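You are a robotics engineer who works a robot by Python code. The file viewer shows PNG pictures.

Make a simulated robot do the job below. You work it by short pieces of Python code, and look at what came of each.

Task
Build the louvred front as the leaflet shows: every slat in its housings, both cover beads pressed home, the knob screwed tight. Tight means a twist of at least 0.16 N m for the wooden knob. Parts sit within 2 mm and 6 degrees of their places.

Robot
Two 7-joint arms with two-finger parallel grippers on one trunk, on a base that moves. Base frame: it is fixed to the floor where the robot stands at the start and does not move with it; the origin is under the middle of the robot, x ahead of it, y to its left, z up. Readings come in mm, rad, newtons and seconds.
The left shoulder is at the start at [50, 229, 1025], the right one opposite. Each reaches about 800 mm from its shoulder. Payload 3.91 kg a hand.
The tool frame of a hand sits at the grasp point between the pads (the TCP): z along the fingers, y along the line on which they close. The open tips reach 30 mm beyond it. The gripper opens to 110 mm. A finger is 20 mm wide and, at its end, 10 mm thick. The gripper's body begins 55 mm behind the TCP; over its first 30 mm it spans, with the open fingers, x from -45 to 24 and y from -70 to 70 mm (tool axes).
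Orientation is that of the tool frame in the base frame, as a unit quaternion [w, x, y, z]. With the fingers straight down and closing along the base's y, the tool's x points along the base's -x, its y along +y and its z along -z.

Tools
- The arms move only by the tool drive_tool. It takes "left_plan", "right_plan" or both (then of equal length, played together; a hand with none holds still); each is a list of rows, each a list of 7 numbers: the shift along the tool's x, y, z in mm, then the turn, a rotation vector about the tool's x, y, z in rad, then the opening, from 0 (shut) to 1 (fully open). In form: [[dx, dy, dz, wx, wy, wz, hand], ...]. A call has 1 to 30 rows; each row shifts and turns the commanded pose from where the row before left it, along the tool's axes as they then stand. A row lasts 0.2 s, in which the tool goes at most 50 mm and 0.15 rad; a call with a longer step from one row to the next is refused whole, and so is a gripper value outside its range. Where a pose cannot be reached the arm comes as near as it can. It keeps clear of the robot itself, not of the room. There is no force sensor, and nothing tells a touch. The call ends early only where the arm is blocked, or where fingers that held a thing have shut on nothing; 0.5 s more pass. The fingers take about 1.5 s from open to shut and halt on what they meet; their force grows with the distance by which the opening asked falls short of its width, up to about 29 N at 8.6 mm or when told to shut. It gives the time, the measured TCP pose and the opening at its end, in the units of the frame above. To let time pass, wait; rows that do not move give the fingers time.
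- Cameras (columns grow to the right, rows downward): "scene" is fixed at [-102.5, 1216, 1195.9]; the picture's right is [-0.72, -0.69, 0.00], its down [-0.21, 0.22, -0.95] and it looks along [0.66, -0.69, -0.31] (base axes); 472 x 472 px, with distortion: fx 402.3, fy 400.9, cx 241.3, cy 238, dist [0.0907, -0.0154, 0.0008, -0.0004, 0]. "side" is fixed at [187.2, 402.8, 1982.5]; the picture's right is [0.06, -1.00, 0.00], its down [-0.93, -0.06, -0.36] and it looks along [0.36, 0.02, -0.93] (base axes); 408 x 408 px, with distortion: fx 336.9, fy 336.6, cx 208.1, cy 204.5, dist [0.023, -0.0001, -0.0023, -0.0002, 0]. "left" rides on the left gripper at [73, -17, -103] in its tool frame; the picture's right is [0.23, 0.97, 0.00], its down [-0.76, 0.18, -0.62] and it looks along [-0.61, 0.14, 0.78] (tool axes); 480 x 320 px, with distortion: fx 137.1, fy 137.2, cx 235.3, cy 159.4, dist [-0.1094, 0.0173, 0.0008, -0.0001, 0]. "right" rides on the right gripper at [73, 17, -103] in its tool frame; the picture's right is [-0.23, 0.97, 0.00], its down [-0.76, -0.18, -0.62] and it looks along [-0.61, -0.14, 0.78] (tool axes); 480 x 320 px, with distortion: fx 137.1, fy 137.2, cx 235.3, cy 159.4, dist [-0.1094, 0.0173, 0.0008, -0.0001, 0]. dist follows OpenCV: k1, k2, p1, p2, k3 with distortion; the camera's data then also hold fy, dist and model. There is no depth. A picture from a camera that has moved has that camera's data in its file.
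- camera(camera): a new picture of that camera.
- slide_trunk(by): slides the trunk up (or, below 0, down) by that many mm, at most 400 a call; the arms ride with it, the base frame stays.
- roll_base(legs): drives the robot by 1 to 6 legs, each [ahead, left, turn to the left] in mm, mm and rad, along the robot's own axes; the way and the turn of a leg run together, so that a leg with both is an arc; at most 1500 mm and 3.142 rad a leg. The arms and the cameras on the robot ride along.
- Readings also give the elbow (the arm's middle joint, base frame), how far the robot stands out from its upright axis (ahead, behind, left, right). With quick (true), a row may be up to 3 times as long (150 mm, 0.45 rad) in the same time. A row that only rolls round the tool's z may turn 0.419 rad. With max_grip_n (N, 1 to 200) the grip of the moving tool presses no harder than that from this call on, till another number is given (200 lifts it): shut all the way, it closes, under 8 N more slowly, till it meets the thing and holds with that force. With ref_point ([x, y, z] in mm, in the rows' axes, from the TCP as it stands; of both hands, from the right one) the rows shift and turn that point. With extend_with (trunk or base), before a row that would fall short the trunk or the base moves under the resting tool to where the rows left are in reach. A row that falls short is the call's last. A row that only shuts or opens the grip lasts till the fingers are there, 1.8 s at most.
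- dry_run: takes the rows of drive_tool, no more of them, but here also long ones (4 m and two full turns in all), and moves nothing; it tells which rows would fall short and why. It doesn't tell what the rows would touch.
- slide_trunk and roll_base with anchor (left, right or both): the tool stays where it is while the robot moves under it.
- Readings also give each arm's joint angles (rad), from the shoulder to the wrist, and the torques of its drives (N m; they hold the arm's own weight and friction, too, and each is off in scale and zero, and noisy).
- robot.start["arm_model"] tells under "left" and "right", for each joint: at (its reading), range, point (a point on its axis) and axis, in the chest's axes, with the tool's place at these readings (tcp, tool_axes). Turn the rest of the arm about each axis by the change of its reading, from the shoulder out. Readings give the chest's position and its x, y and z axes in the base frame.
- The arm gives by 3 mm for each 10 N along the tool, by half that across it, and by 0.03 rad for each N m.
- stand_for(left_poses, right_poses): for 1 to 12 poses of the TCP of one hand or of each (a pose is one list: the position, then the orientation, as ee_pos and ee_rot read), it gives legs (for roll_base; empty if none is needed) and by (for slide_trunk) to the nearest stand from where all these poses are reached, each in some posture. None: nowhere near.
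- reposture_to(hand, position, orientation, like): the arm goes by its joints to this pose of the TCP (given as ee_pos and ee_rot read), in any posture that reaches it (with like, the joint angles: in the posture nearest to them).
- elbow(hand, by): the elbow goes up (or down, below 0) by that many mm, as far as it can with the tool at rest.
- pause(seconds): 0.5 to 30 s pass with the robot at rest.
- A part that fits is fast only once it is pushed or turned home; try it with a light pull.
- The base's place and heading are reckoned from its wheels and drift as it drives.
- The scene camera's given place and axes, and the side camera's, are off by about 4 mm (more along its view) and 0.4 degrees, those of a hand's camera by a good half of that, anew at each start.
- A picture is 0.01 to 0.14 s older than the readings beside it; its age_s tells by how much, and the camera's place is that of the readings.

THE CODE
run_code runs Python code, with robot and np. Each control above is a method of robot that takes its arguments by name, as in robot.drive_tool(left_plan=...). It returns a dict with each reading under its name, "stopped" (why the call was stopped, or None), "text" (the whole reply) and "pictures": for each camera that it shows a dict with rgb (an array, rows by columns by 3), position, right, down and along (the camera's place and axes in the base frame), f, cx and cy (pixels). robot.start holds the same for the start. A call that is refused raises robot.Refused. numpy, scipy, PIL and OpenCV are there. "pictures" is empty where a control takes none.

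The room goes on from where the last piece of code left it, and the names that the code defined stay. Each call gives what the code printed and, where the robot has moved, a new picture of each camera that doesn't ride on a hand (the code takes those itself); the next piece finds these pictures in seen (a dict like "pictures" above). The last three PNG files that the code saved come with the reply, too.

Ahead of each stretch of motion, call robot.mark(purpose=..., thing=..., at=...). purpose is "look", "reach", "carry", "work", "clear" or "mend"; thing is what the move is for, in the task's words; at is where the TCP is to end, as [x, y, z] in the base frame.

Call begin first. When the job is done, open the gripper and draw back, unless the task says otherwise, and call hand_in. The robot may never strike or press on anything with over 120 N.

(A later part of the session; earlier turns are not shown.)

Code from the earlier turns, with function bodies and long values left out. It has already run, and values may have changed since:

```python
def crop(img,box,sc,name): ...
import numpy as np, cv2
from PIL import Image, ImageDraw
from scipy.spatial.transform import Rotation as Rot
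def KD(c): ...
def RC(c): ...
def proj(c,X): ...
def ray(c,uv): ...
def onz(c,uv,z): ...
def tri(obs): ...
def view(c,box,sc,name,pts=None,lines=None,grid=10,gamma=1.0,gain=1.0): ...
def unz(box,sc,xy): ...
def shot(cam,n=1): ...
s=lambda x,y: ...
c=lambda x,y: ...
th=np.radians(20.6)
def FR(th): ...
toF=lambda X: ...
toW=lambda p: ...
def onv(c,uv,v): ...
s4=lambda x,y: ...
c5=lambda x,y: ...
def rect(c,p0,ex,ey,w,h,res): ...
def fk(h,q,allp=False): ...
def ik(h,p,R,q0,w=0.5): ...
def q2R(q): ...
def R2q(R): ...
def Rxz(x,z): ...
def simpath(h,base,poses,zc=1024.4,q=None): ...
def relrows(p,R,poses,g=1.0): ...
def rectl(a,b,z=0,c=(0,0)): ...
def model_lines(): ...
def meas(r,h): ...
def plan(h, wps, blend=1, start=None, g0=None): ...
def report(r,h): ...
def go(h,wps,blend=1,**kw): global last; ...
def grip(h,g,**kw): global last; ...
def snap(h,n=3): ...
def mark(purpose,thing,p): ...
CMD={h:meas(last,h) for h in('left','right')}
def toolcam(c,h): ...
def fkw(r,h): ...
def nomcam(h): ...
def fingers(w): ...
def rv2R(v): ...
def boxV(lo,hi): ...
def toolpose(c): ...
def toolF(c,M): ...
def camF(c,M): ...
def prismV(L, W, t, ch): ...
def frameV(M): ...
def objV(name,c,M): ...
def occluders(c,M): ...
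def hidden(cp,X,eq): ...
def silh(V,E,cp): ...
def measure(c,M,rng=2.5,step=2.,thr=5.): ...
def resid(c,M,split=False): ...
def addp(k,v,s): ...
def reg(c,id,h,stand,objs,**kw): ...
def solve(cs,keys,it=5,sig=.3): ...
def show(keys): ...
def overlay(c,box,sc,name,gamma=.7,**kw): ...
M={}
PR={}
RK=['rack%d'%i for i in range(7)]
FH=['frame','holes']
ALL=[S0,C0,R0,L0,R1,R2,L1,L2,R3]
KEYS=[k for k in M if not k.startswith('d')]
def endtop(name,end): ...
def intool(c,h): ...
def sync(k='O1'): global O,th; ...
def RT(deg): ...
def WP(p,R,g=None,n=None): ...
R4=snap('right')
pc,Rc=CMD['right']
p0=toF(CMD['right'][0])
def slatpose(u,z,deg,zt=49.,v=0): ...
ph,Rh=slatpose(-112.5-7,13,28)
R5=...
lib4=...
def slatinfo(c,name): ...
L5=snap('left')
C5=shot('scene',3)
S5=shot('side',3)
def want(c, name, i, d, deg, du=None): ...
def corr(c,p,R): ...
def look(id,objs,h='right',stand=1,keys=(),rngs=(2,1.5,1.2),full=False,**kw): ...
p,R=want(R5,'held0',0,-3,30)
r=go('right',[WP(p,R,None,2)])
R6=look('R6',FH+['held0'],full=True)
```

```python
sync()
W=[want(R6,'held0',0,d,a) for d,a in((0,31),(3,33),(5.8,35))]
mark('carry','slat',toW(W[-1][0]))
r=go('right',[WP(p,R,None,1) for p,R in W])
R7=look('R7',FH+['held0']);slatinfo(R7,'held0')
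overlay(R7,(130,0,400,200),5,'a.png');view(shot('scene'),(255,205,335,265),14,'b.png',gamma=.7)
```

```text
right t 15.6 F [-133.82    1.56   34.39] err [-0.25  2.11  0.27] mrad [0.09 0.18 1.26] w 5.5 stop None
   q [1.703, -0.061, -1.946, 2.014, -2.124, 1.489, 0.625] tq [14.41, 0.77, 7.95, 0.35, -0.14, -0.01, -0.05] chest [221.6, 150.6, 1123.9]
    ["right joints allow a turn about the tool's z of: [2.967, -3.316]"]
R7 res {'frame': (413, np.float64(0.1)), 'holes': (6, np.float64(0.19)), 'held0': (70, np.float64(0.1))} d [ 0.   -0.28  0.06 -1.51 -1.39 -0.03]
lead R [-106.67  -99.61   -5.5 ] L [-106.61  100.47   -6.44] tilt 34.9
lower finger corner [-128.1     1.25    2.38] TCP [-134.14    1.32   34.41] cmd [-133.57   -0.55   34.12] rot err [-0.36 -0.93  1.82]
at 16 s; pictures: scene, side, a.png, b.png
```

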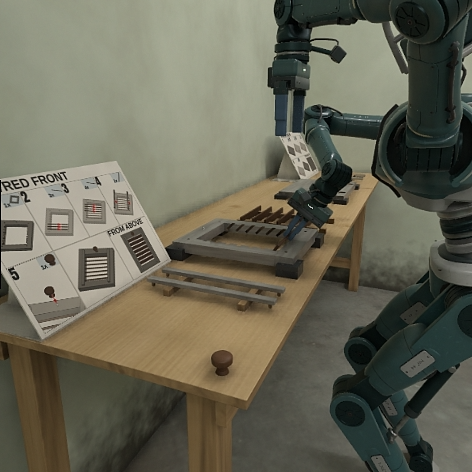

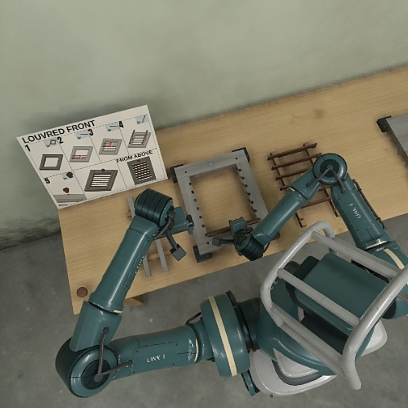

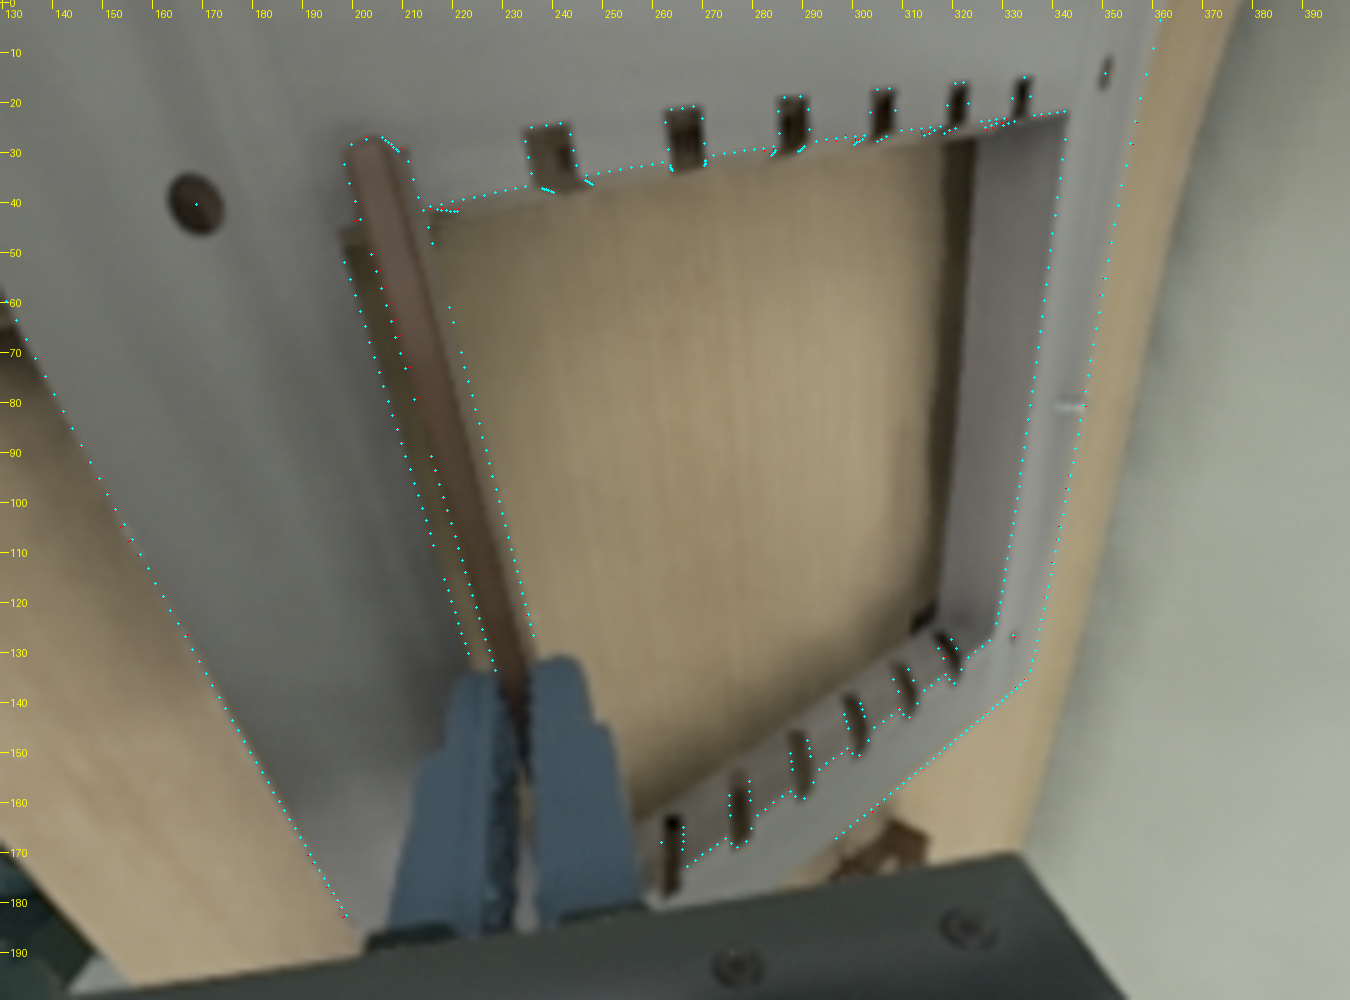

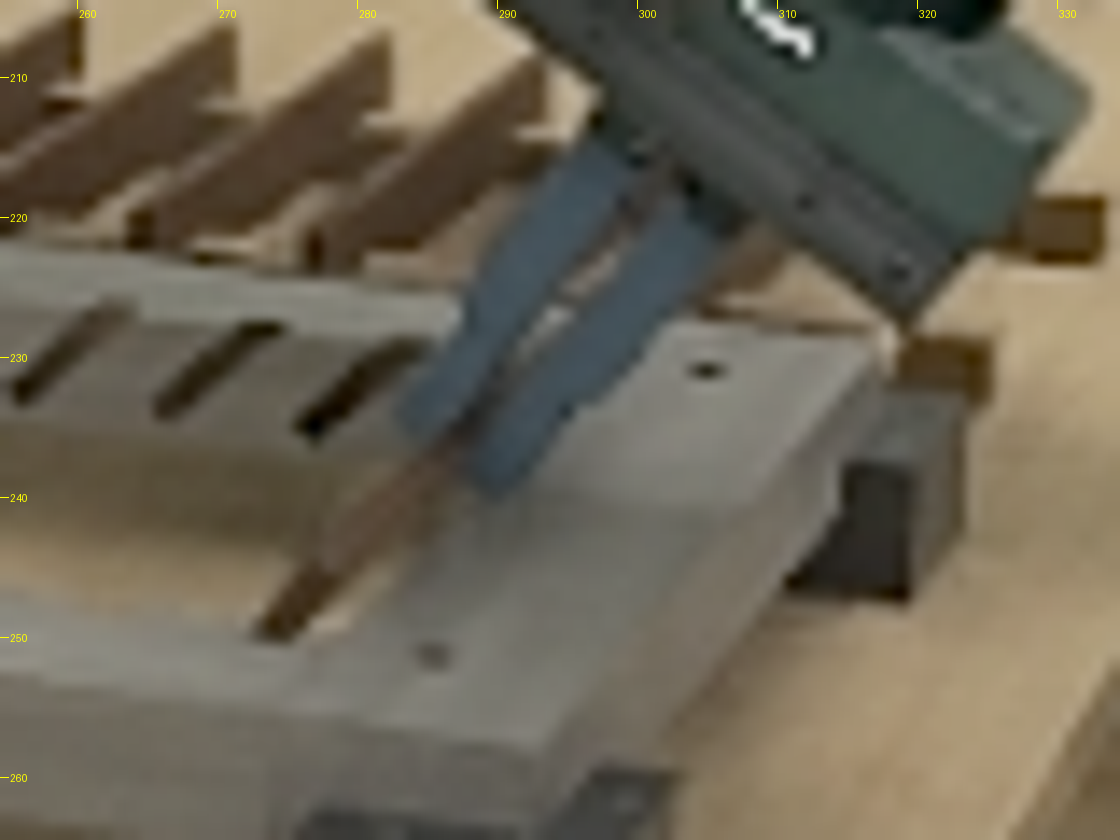

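```python
mark('clear','slat',CMD['right'][0])
r=grip('right',.115)
addp('seat0',[0,0,3,0,0,0],[1.5,1,10,.03,.03,.005])
R8=look('R8',FH)
view(R8,(130,0,400,200),5,'a.png',gamma=.7);view(shot('scene'),(255,205,335,265),14,'b.png',gamma=.7)
```

```text
right t 16.1 F [-132.43    1.58   34.69] err [1.14 2.13 0.57] mrad [-1.02 -5.96  1.45] w 11.9 stop None
   q [1.705, -0.061, -1.948, 2.014, -2.126, 1.491, 0.627] tq [12.59, 0.19, 6.74, 1.62, 0.24, -0.25, -0.07] chest [221.6, 150.5, 1124.0]
    ["right joints allow a turn about the tool's z of: [2.967, -3.316]"]
R8 res {'frame': (414, np.float64(0.09)), 'holes': (6, np.float64(0.2))} d [-0.06 -0.19  0.25 -0.15 -1.98  0.16]
at 16 s; pictures: scene, side, a.png, b.png
```

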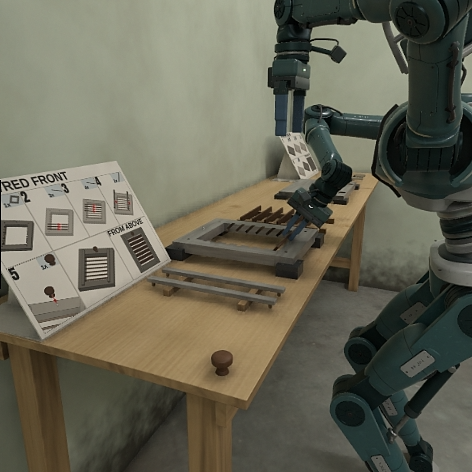

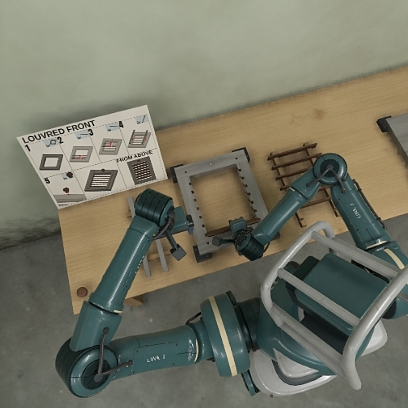

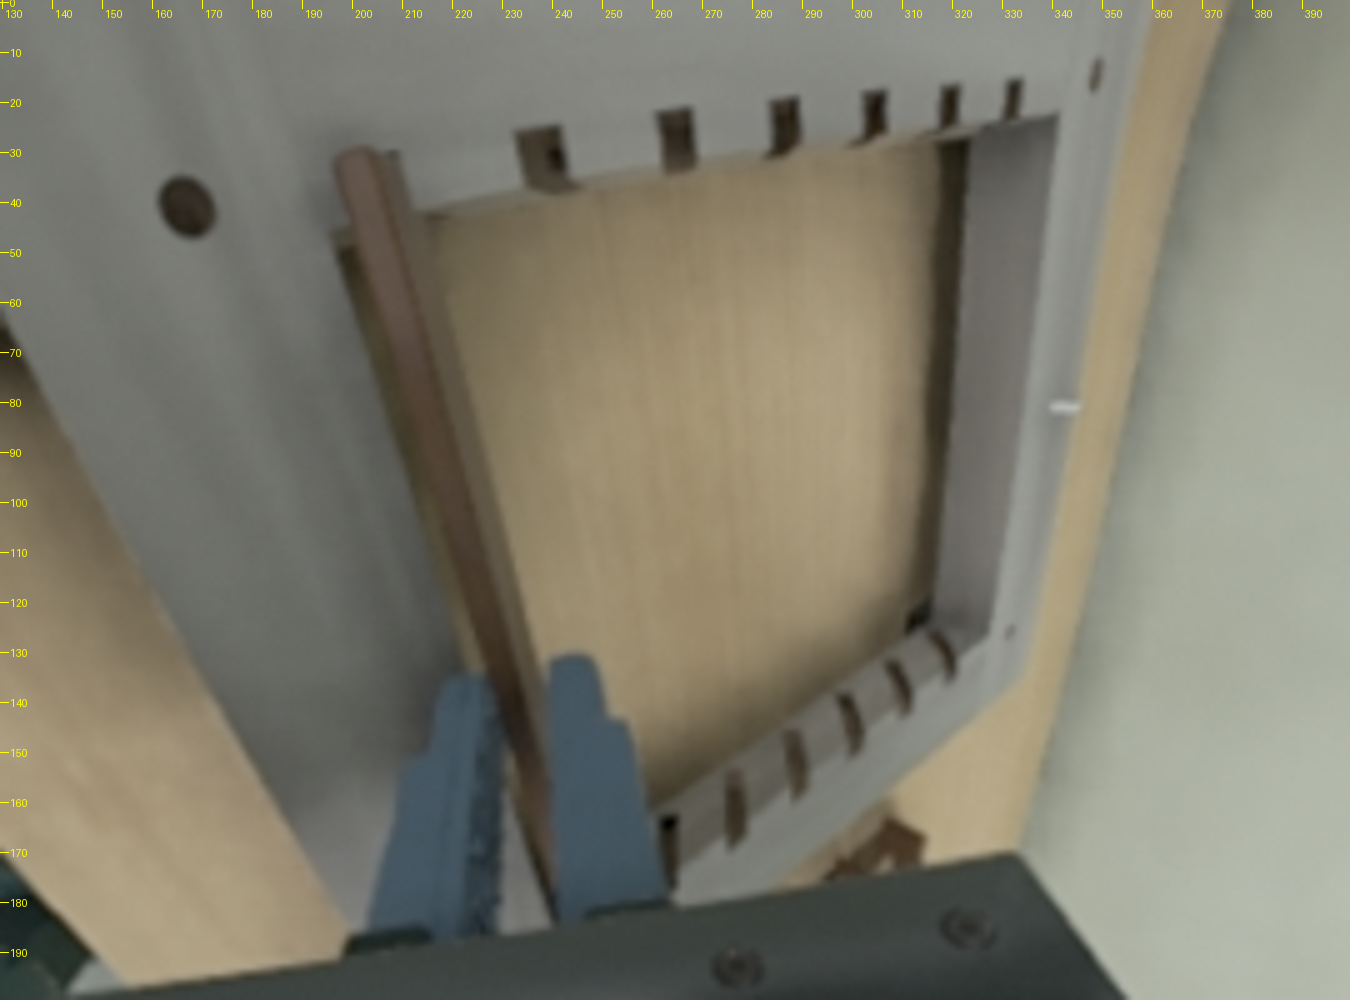

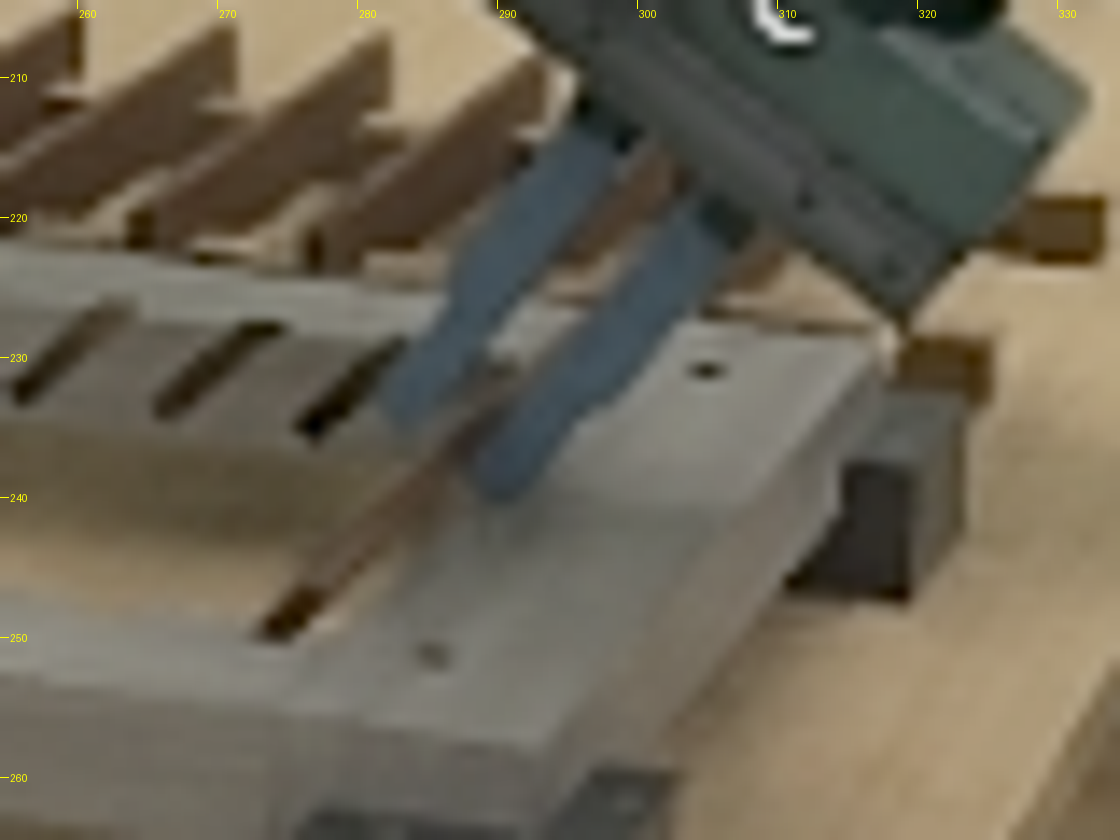

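```python
addp('seat0',[0.4,-.5,-17,0,0,0],[1,.7,3,.06,.01,.003])
R8['objs']=FH+['seat0']
for rng in(2,1.5,1.2): measure(R8,M,rng);solve([R8],['seat0'],3)
show(['seat0']);slatinfo(R8,'seat0')
p,R=toolF(R8,M);V=(objV('seat0',R8,M)-p)@R;print((V[:8]+V[8:])/2);print(p+R@[0,-16,30])
overlay(R8,(180,15,280,195),7,'a.png')
cc=shot('right',2);print(np.abs(cc['rgb']-R8['rgb']).max())
view(R6,(250,115,350,185),14,'b.png',gamma=.7)
```

```text
seat0 [  1.334   -0.4465 -17.9254  -0.0417   0.0025   0.001 ] +- [0.327 0.587 1.359 0.01  0.007 0.003]
lead R [-105.06  -98.64   -6.27] L [-105.29  101.44   -5.77] tilt 47.6
[[ 0.16 -8.95 24.44]
 [ 0.16 -8.62 23.91]
 [ 0.15 -3.52 22.68]
 [ 0.15 -2.99 23.  ]
 [ 0.28  3.18 48.57]
 [ 0.29  2.86 49.1 ]
 [ 0.29 -2.25 50.34]
 [ 0.29 -2.78 50.01]]
[-129.72    1.17    1.21]
16.166666666666657
at 16 s; pictures: a.png, b.png
```

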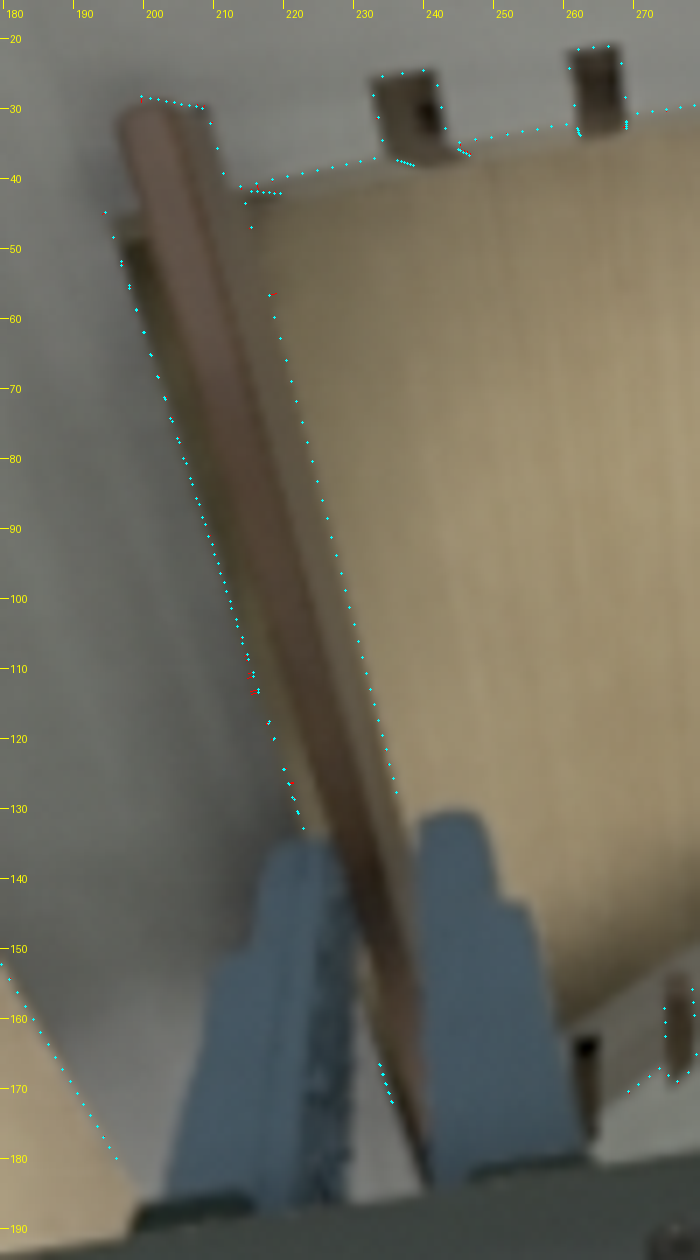

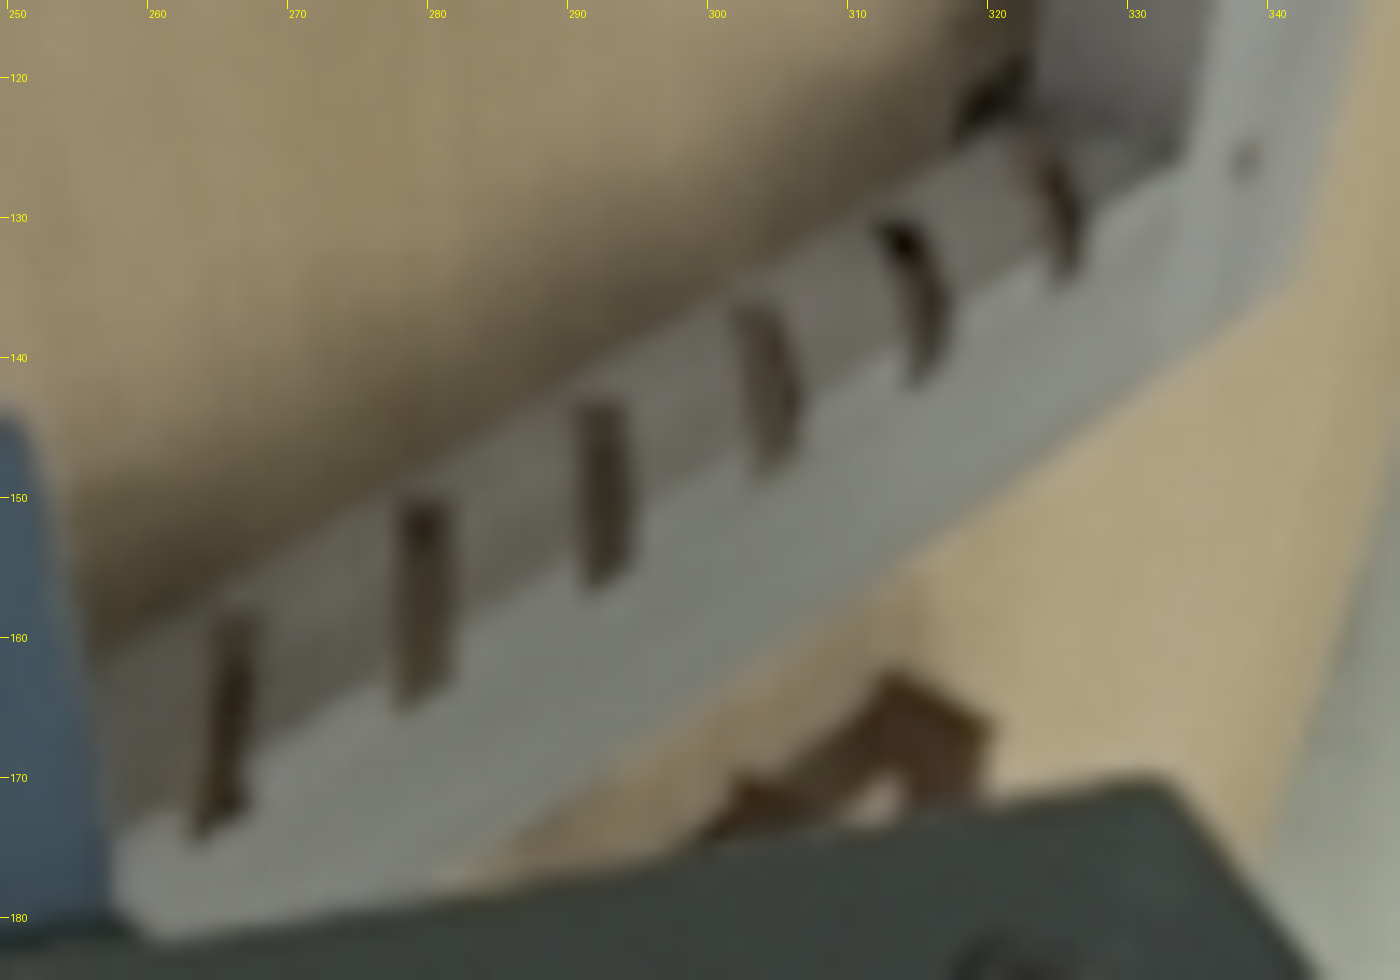

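```python
def slot(i,s,n=0): return np.array([M['hous'][0]+M['hous'][1]*i+(s+n)*.7071,0,(-s+n)*.7071])
def pushpose(c,i,s,deg,w,n=.5):
    R=RT(deg); return corr(c,slot(i,s,n)-R@[0,-w/2-5,30],R)
pc,Rc=CMD['right']
p,R=pushpose(R7,0,-23,35,12)
print(toF(pc-Rc[:,2]*10),p)
mark('clear','slat',toW(p))
r=go('right',[(pc-Rc[:,2]*10.5+Rc[:,1]*.5,Rc,None,2),WP(p,R,None,1)])
R9=look('R9',FH)
view(R9,(130,0,400,200),5,'a.png',gamma=.7);view(shot('scene'),(255,205,335,265),14,'b.png',gamma=.7)
```

```text
[-139.11   -0.52   42.44] [-135.75   -1.87   47.21]
right t 17.4 F [-136.03   -0.93   46.99] err [-0.28  0.95 -0.22] mrad [ 2.18 -1.77  1.71] w 12.9 stop None
   q [1.728, -0.059, -1.929, 2.046, -2.119, 1.517, 0.642] tq [15.94, 0.84, 8.23, -0.37, -0.56, 0.21, -0.08] chest [221.6, 150.6, 1123.9]
    ["right joints allow a turn about the tool's z of: [2.793, -3.491]"]
R9 res {'frame': (398, np.float64(0.08)), 'holes': (6, np.float64(0.29))} d [ 0.14  0.05  0.14 -0.12 -1.32 -0.05]
at 17 s; pictures: scene, side, a.png, b.png
```

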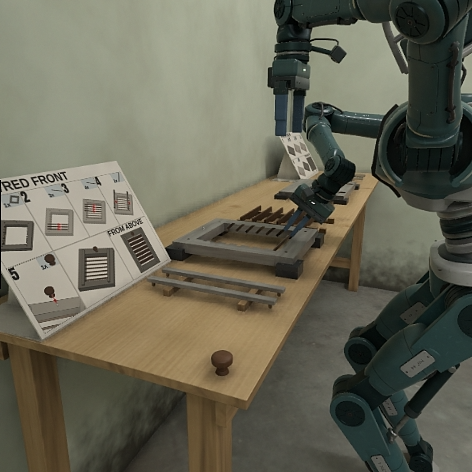

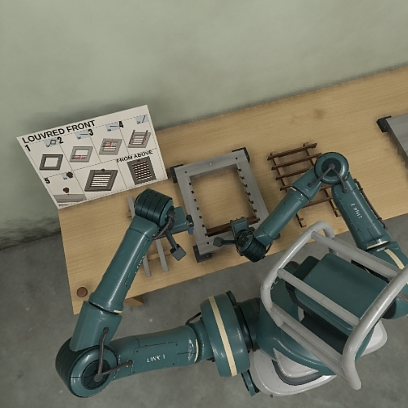

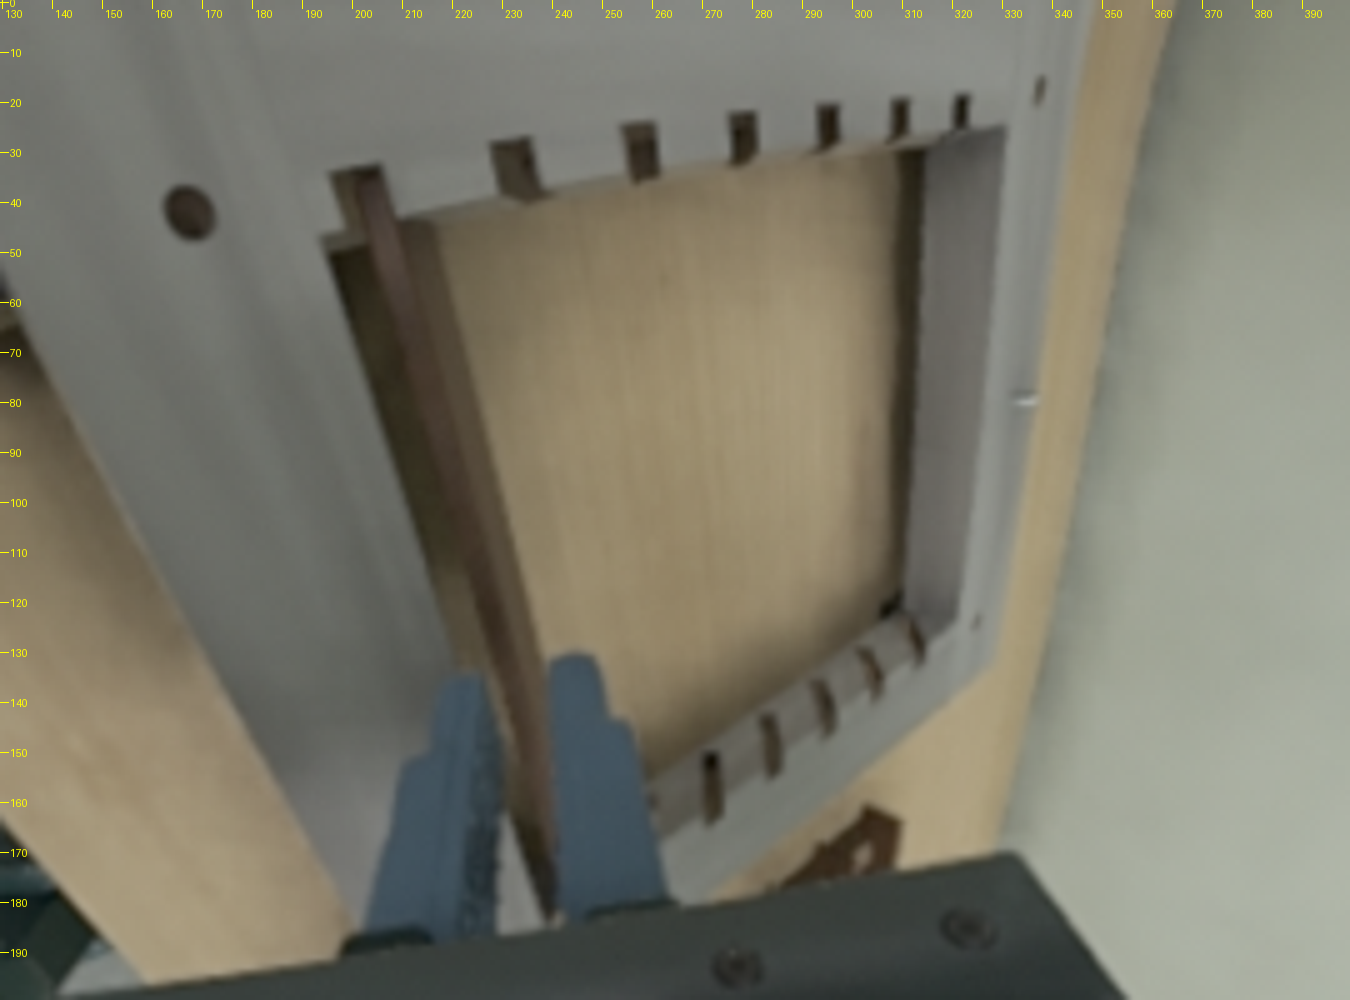

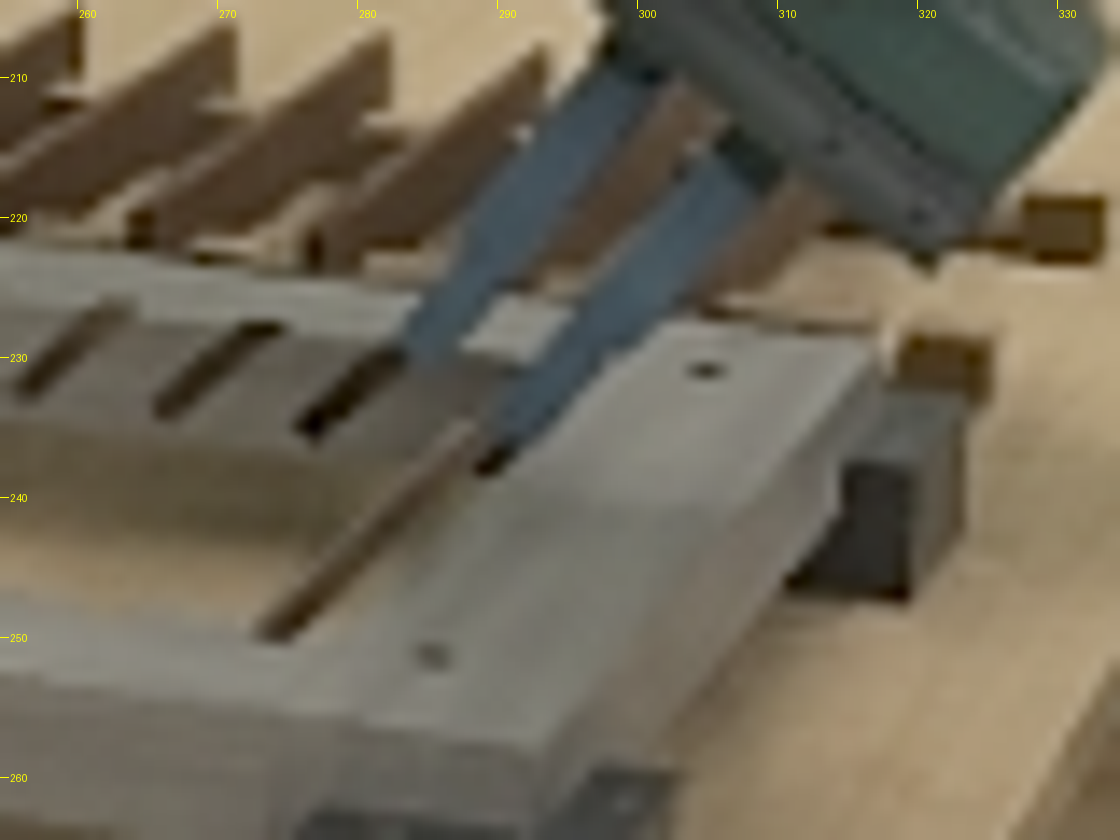

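```python
def seatprior(i,s=3.5): addp('seat%d'%i,[0,-.6,s,0,0,0],[1,.25,4,.005,.02,.002])
seatprior(0);R9['objs']=FH+['seat0']
for rng in(2,1.5,1.2): measure(R9,M,rng);solve([R9],['seat0'],3)
show(['seat0']);slatinfo(R9,'seat0')
C9=shot('scene',3);reg(C9,'C9','scene',0,['seat0'],tie=R9);L9=snap('left');reg(L9,'L9','left',1,FH+['seat0'],tie=R9)
for rng in(1.5,1.2):
    for cc in(C9,L9): measure(cc,M,rng)
    solve([R9,C9,L9],['seat0'],3)
show(['seat0']);slatinfo(R9,'seat0')
ALL=[c for c in ALL if c is not R8]; KEYS.append('seat0')
overlay(R9,(180,15,280,195),6,'a.png');overlay(C9,(255,205,335,265),12,'b.png')
# housing bottoms and frame thickness from the earlier view
cf=camF(R6,M)
def onvF(cf,uv,v): d=ray(cf,uv);return cf['position']+d*(v-cf['position'][1])/d[1]
for xy in[(236,612),(420,492),(600,397),(755,302),(325,525),(510,410),(680,305)]: print(onvF(cf,unz((250,115),14,xy),-93))
```

```text
seat0 [-0.0005 -0.6547  5.3484  0.0031 -0.0136  0.0001] +- [1.    0.238 0.908 0.004 0.01  0.002]
lead R [ -90.62 -100.4   -22.5 ] L [-88.69  99.66 -24.41] tilt 45.0
seat0 [ 0.0083 -0.9367  6.2271  0.0061 -0.012   0.0012] +- [1.    0.187 0.779 0.004 0.01  0.002]
lead R [ -90.22 -100.35  -23.57] L [-88.35  99.72 -25.09] tilt 44.8
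[-55.89 -93.   -23.09]
[-20.86 -93.   -24.88]
[ 12.72 -93.   -22.7 ]
[ 46.86 -93.   -23.01]
[-35.02 -93.   -28.88]
[  1.87 -93.   -29.95]
[ 39.2  -93.   -30.82]
at 17 s; pictures: a.png, b.png
```

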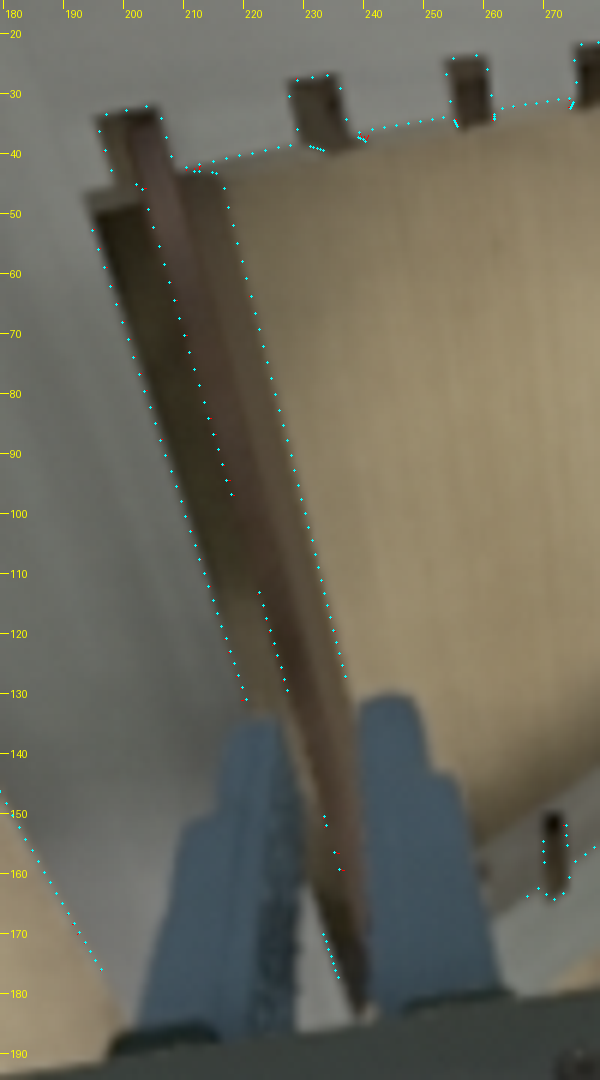

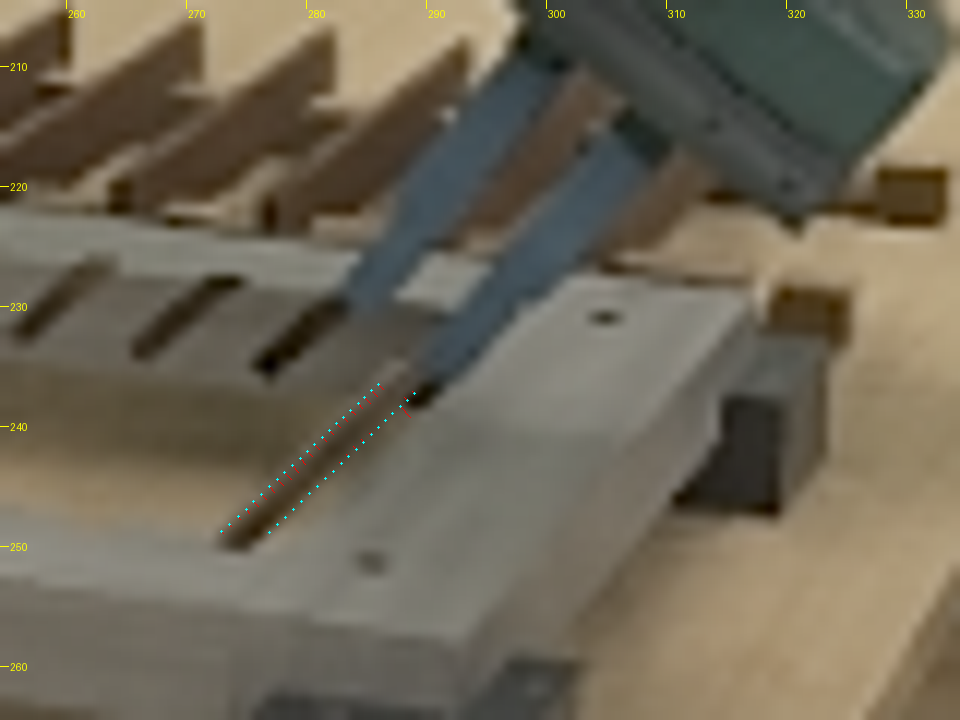

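```python
M['frame'][4]=28;PR['frame'][0][4]=28
BIAS=np.array([.5,1.3,-.5])
def fetch(i,pre=[]):
    sync();u0,pit,v,z,yaw=M['rack'];p=np.array([u0+pit*i,v,z+21.5])-BIAS;p0=toF(CMD['right'][0])
    mark('reach','slat',toW(p))
    a=p0+[-12,-25,30]; b=p+[0,18,48]
    r=go('right',pre+[WP(a,RT(36),.15,1),WP(b,RT(1),.19,7),WP(p+[0,0,22],RT(0),.19,1),WP(p,RT(0),.19,2)])
    assert r['stopped'] is None
    c=look('G%d'%i,RK[i:],keys=['rack%d'%i]);pt,Rt_=toolF(c,M);V=objV('rack%d'%i,c,M);top=V[[1,2,9,10]].mean(0)
    e=top+[0,0,21.5]-pt;print('grasp off',e,1000*Rot.from_matrix(Rt_@RT(0).T).as_rotvec());assert abs(e).max()<3.5
    p,R=corr(c,top+[0,0,21.5],RT(0))
    r=go('right',[WP(p,R,.13,1),WP(p,R,0,1)],blend=0)
    if r['right_width']>7: r=grip('right',0)
    assert 4<r['right_width']<7
    c2=look('H%d'%i,RK[i:],keys=['rack%d'%i]);pt,Rt_=toolF(c2,M);V=(objV('rack%d'%i,c2,M)-pt)@Rt_
    t=V[[1,2,9,10]].mean(0);ax=V[8:].mean(0)-V[:8].mean(0)
    addp('held%d'%i,[t[0],0,t[2],0,-ax[2]/200,0],[.6,.2,.5,.01,.004,.002]);print('held prior',M['held%d'%i]*[1,1,1,1e3,1e3,1e3])
    return c,c2
def carry(i):
    p0=toF(CMD['right'][0]);nm='held%d'%i
    ph,Rh=want(REF,nm,i,-6,35);mark('carry','slat',toW(ph))
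    r=go('right',[WP(p0+[0,0,22],RT(0),None,2),WP(p0+[0,25,62],RT(3),None,1),WP(ph+[-8,-30,24],RT(33),None,7),WP(ph,Rh,None,2)])
    assert r['stopped'] is None and r['right_width']>4
    c=look('A%d'%i,FH+[nm],keys=[nm],occ=['seat%d'%j for j in range(i)]);show([nm]);slatinfo(c,nm)
    print('slot u',M['hous'][0]+M['hous'][1]*i)
    overlay(c,(100,0,400,200),4.5,'a.png');return c
REF=R6
g1,h1=fetch(1);A1=carry(1);overlay(g1,(160,0,480,200),3,'b.png')
```

```text
right t 20.2 F [-106.27 -324.95    9.09] err [-0.79  1.34 -0.69] mrad [1.64 1.14 2.62] w 20.2 stop None
   q [1.773, 1.091, -2.084, 2.108, -1.66, 1.236, -0.553] tq [13.68, -1.45, 8.01, 0.69, -0.05, -0.09, -0.05] chest [221.6, 150.5, 1123.5]
    ["right joints allow a turn about the tool's z of: [3.491, -2.443]"]
G1 res {'rack1': (95, np.float64(0.08)), 'rack2': (106, np.float64(0.1)), 'rack3': (92, np.float64(0.05)), 'rack4': (79, np.float64(0.04)), 'rack5': (63, np.float64(0.06)), 'rack6': (43, np.float64(0.03))} d [-0.49  0.04 -0.28  1.26  0.01  0.26]
grasp off [1.61 0.34 0.32] [3.81 1.74 2.04]
right t 21.5 F [-104.35 -325.24   10.79] err [-0.48  0.71  0.69] mrad [ 0.52 -0.54  4.66] w 5.7 stop None
   q [1.775, 1.087, -2.082, 2.108, -1.665, 1.241, -0.548] tq [14.19, -0.31, 7.81, 1.11, -0.05, -0.01, -0.12] chest [221.6, 150.5, 1123.5]
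    ["right joints allow a turn about the tool's z of: [3.491, -2.443]"]
H1 res {'rack1': (71, np.float64(0.09)), 'rack2': (107, np.float64(0.11)), 'rack3': (90, np.float64(0.05)), 'rack4': (83, np.float64(0.03)), 'rack5': (67, np.float64(0.05)), 'rack6': (39, np.float64(0.02))} d [-0.62  0.34 -0.49  0.77  0.06 -0.19]
held prior [-0.56  0.   22.19  0.    3.07  0.  ]
right t 22.7 F [-105.67 -300.64   64.09] err [   4.66 -300.03   18.05] mrad [  9.85 558.3    4.08] w 0.2 stop stopped in row 5 (right hand): the held thing left the tool; the commanded pose is now the measured one
   q [1.892, 1.063, -2.032, 2.183, -1.588, 1.312, -0.469] tq [14.14, -1.02, 8.55, -0.07, 0.07, 0.02, -0.12] chest [221.5, 150.8, 1124.1]
    ["right joints allow a turn about the tool's z of: [3.491, -2.443]", 'stopped in row 5 (right hand): the held thing left the tool; the commanded pose is now the measured one']
Traceback (most recent call last):
  File "code24", line 29, in <module>
    g1,h1=fetch(1);A1=carry(1);overlay(g1,(160,0,480,200),3,'b.png')
                      ~~~~~^^^
  File "code24", line 24, in carry
    assert r['stopped'] is None and r['right_width']>4
           ^^^^^^^^^^^^^^^^^^^^^^^^^^^^^^^^^^^^^^^^^^^
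AssertionError
at 23 s; pictures: scene, side
```

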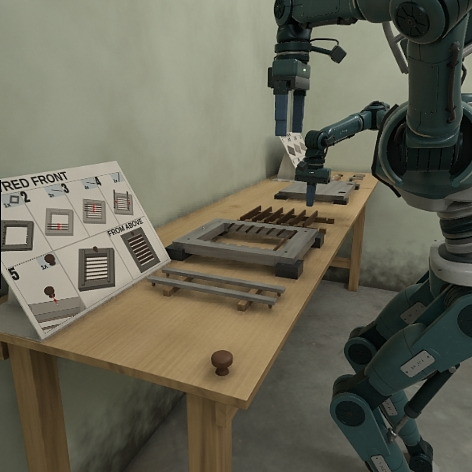

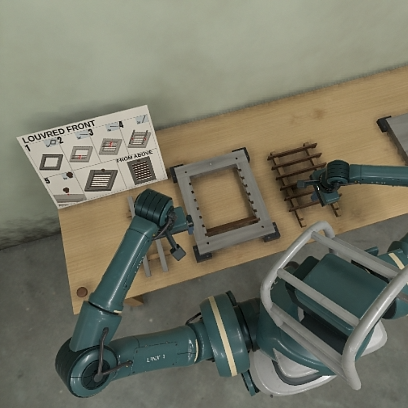

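```python
X1=snap('right');reg(X1,'X1','right',1,RK[1:]);CMD['right']=toolpose(X1);X1['cmd']=CMD['right']
measure(X1,M,2);solve([X1],[],3)
overlay(X1,(140,0,480,200),4.2,'a.png')
ims=[view(cc,(180,10,290,195),4.2,None,gamma=.7) for cc in(R4,g1,h1)]
Image.fromarray(np.hstack(ims)).save('b.png')
view(shot('scene',2),(230,185,345,240),12,'c.png',gamma=.7)
print({k:(len(v),np.median(abs(v)).round(2)) for k,v in resid(X1,M,True).items()})
```

```text
{'rack1': (53, np.float64(0.13)), 'rack2': (97, np.float64(0.11)), 'rack3': (94, np.float64(0.07)), 'rack4': (93, np.float64(0.04)), 'rack5': (86, np.float64(0.06)), 'rack6': (75, np.float64(0.05))}
at 23 s; pictures: a.png, b.png, c.png
```

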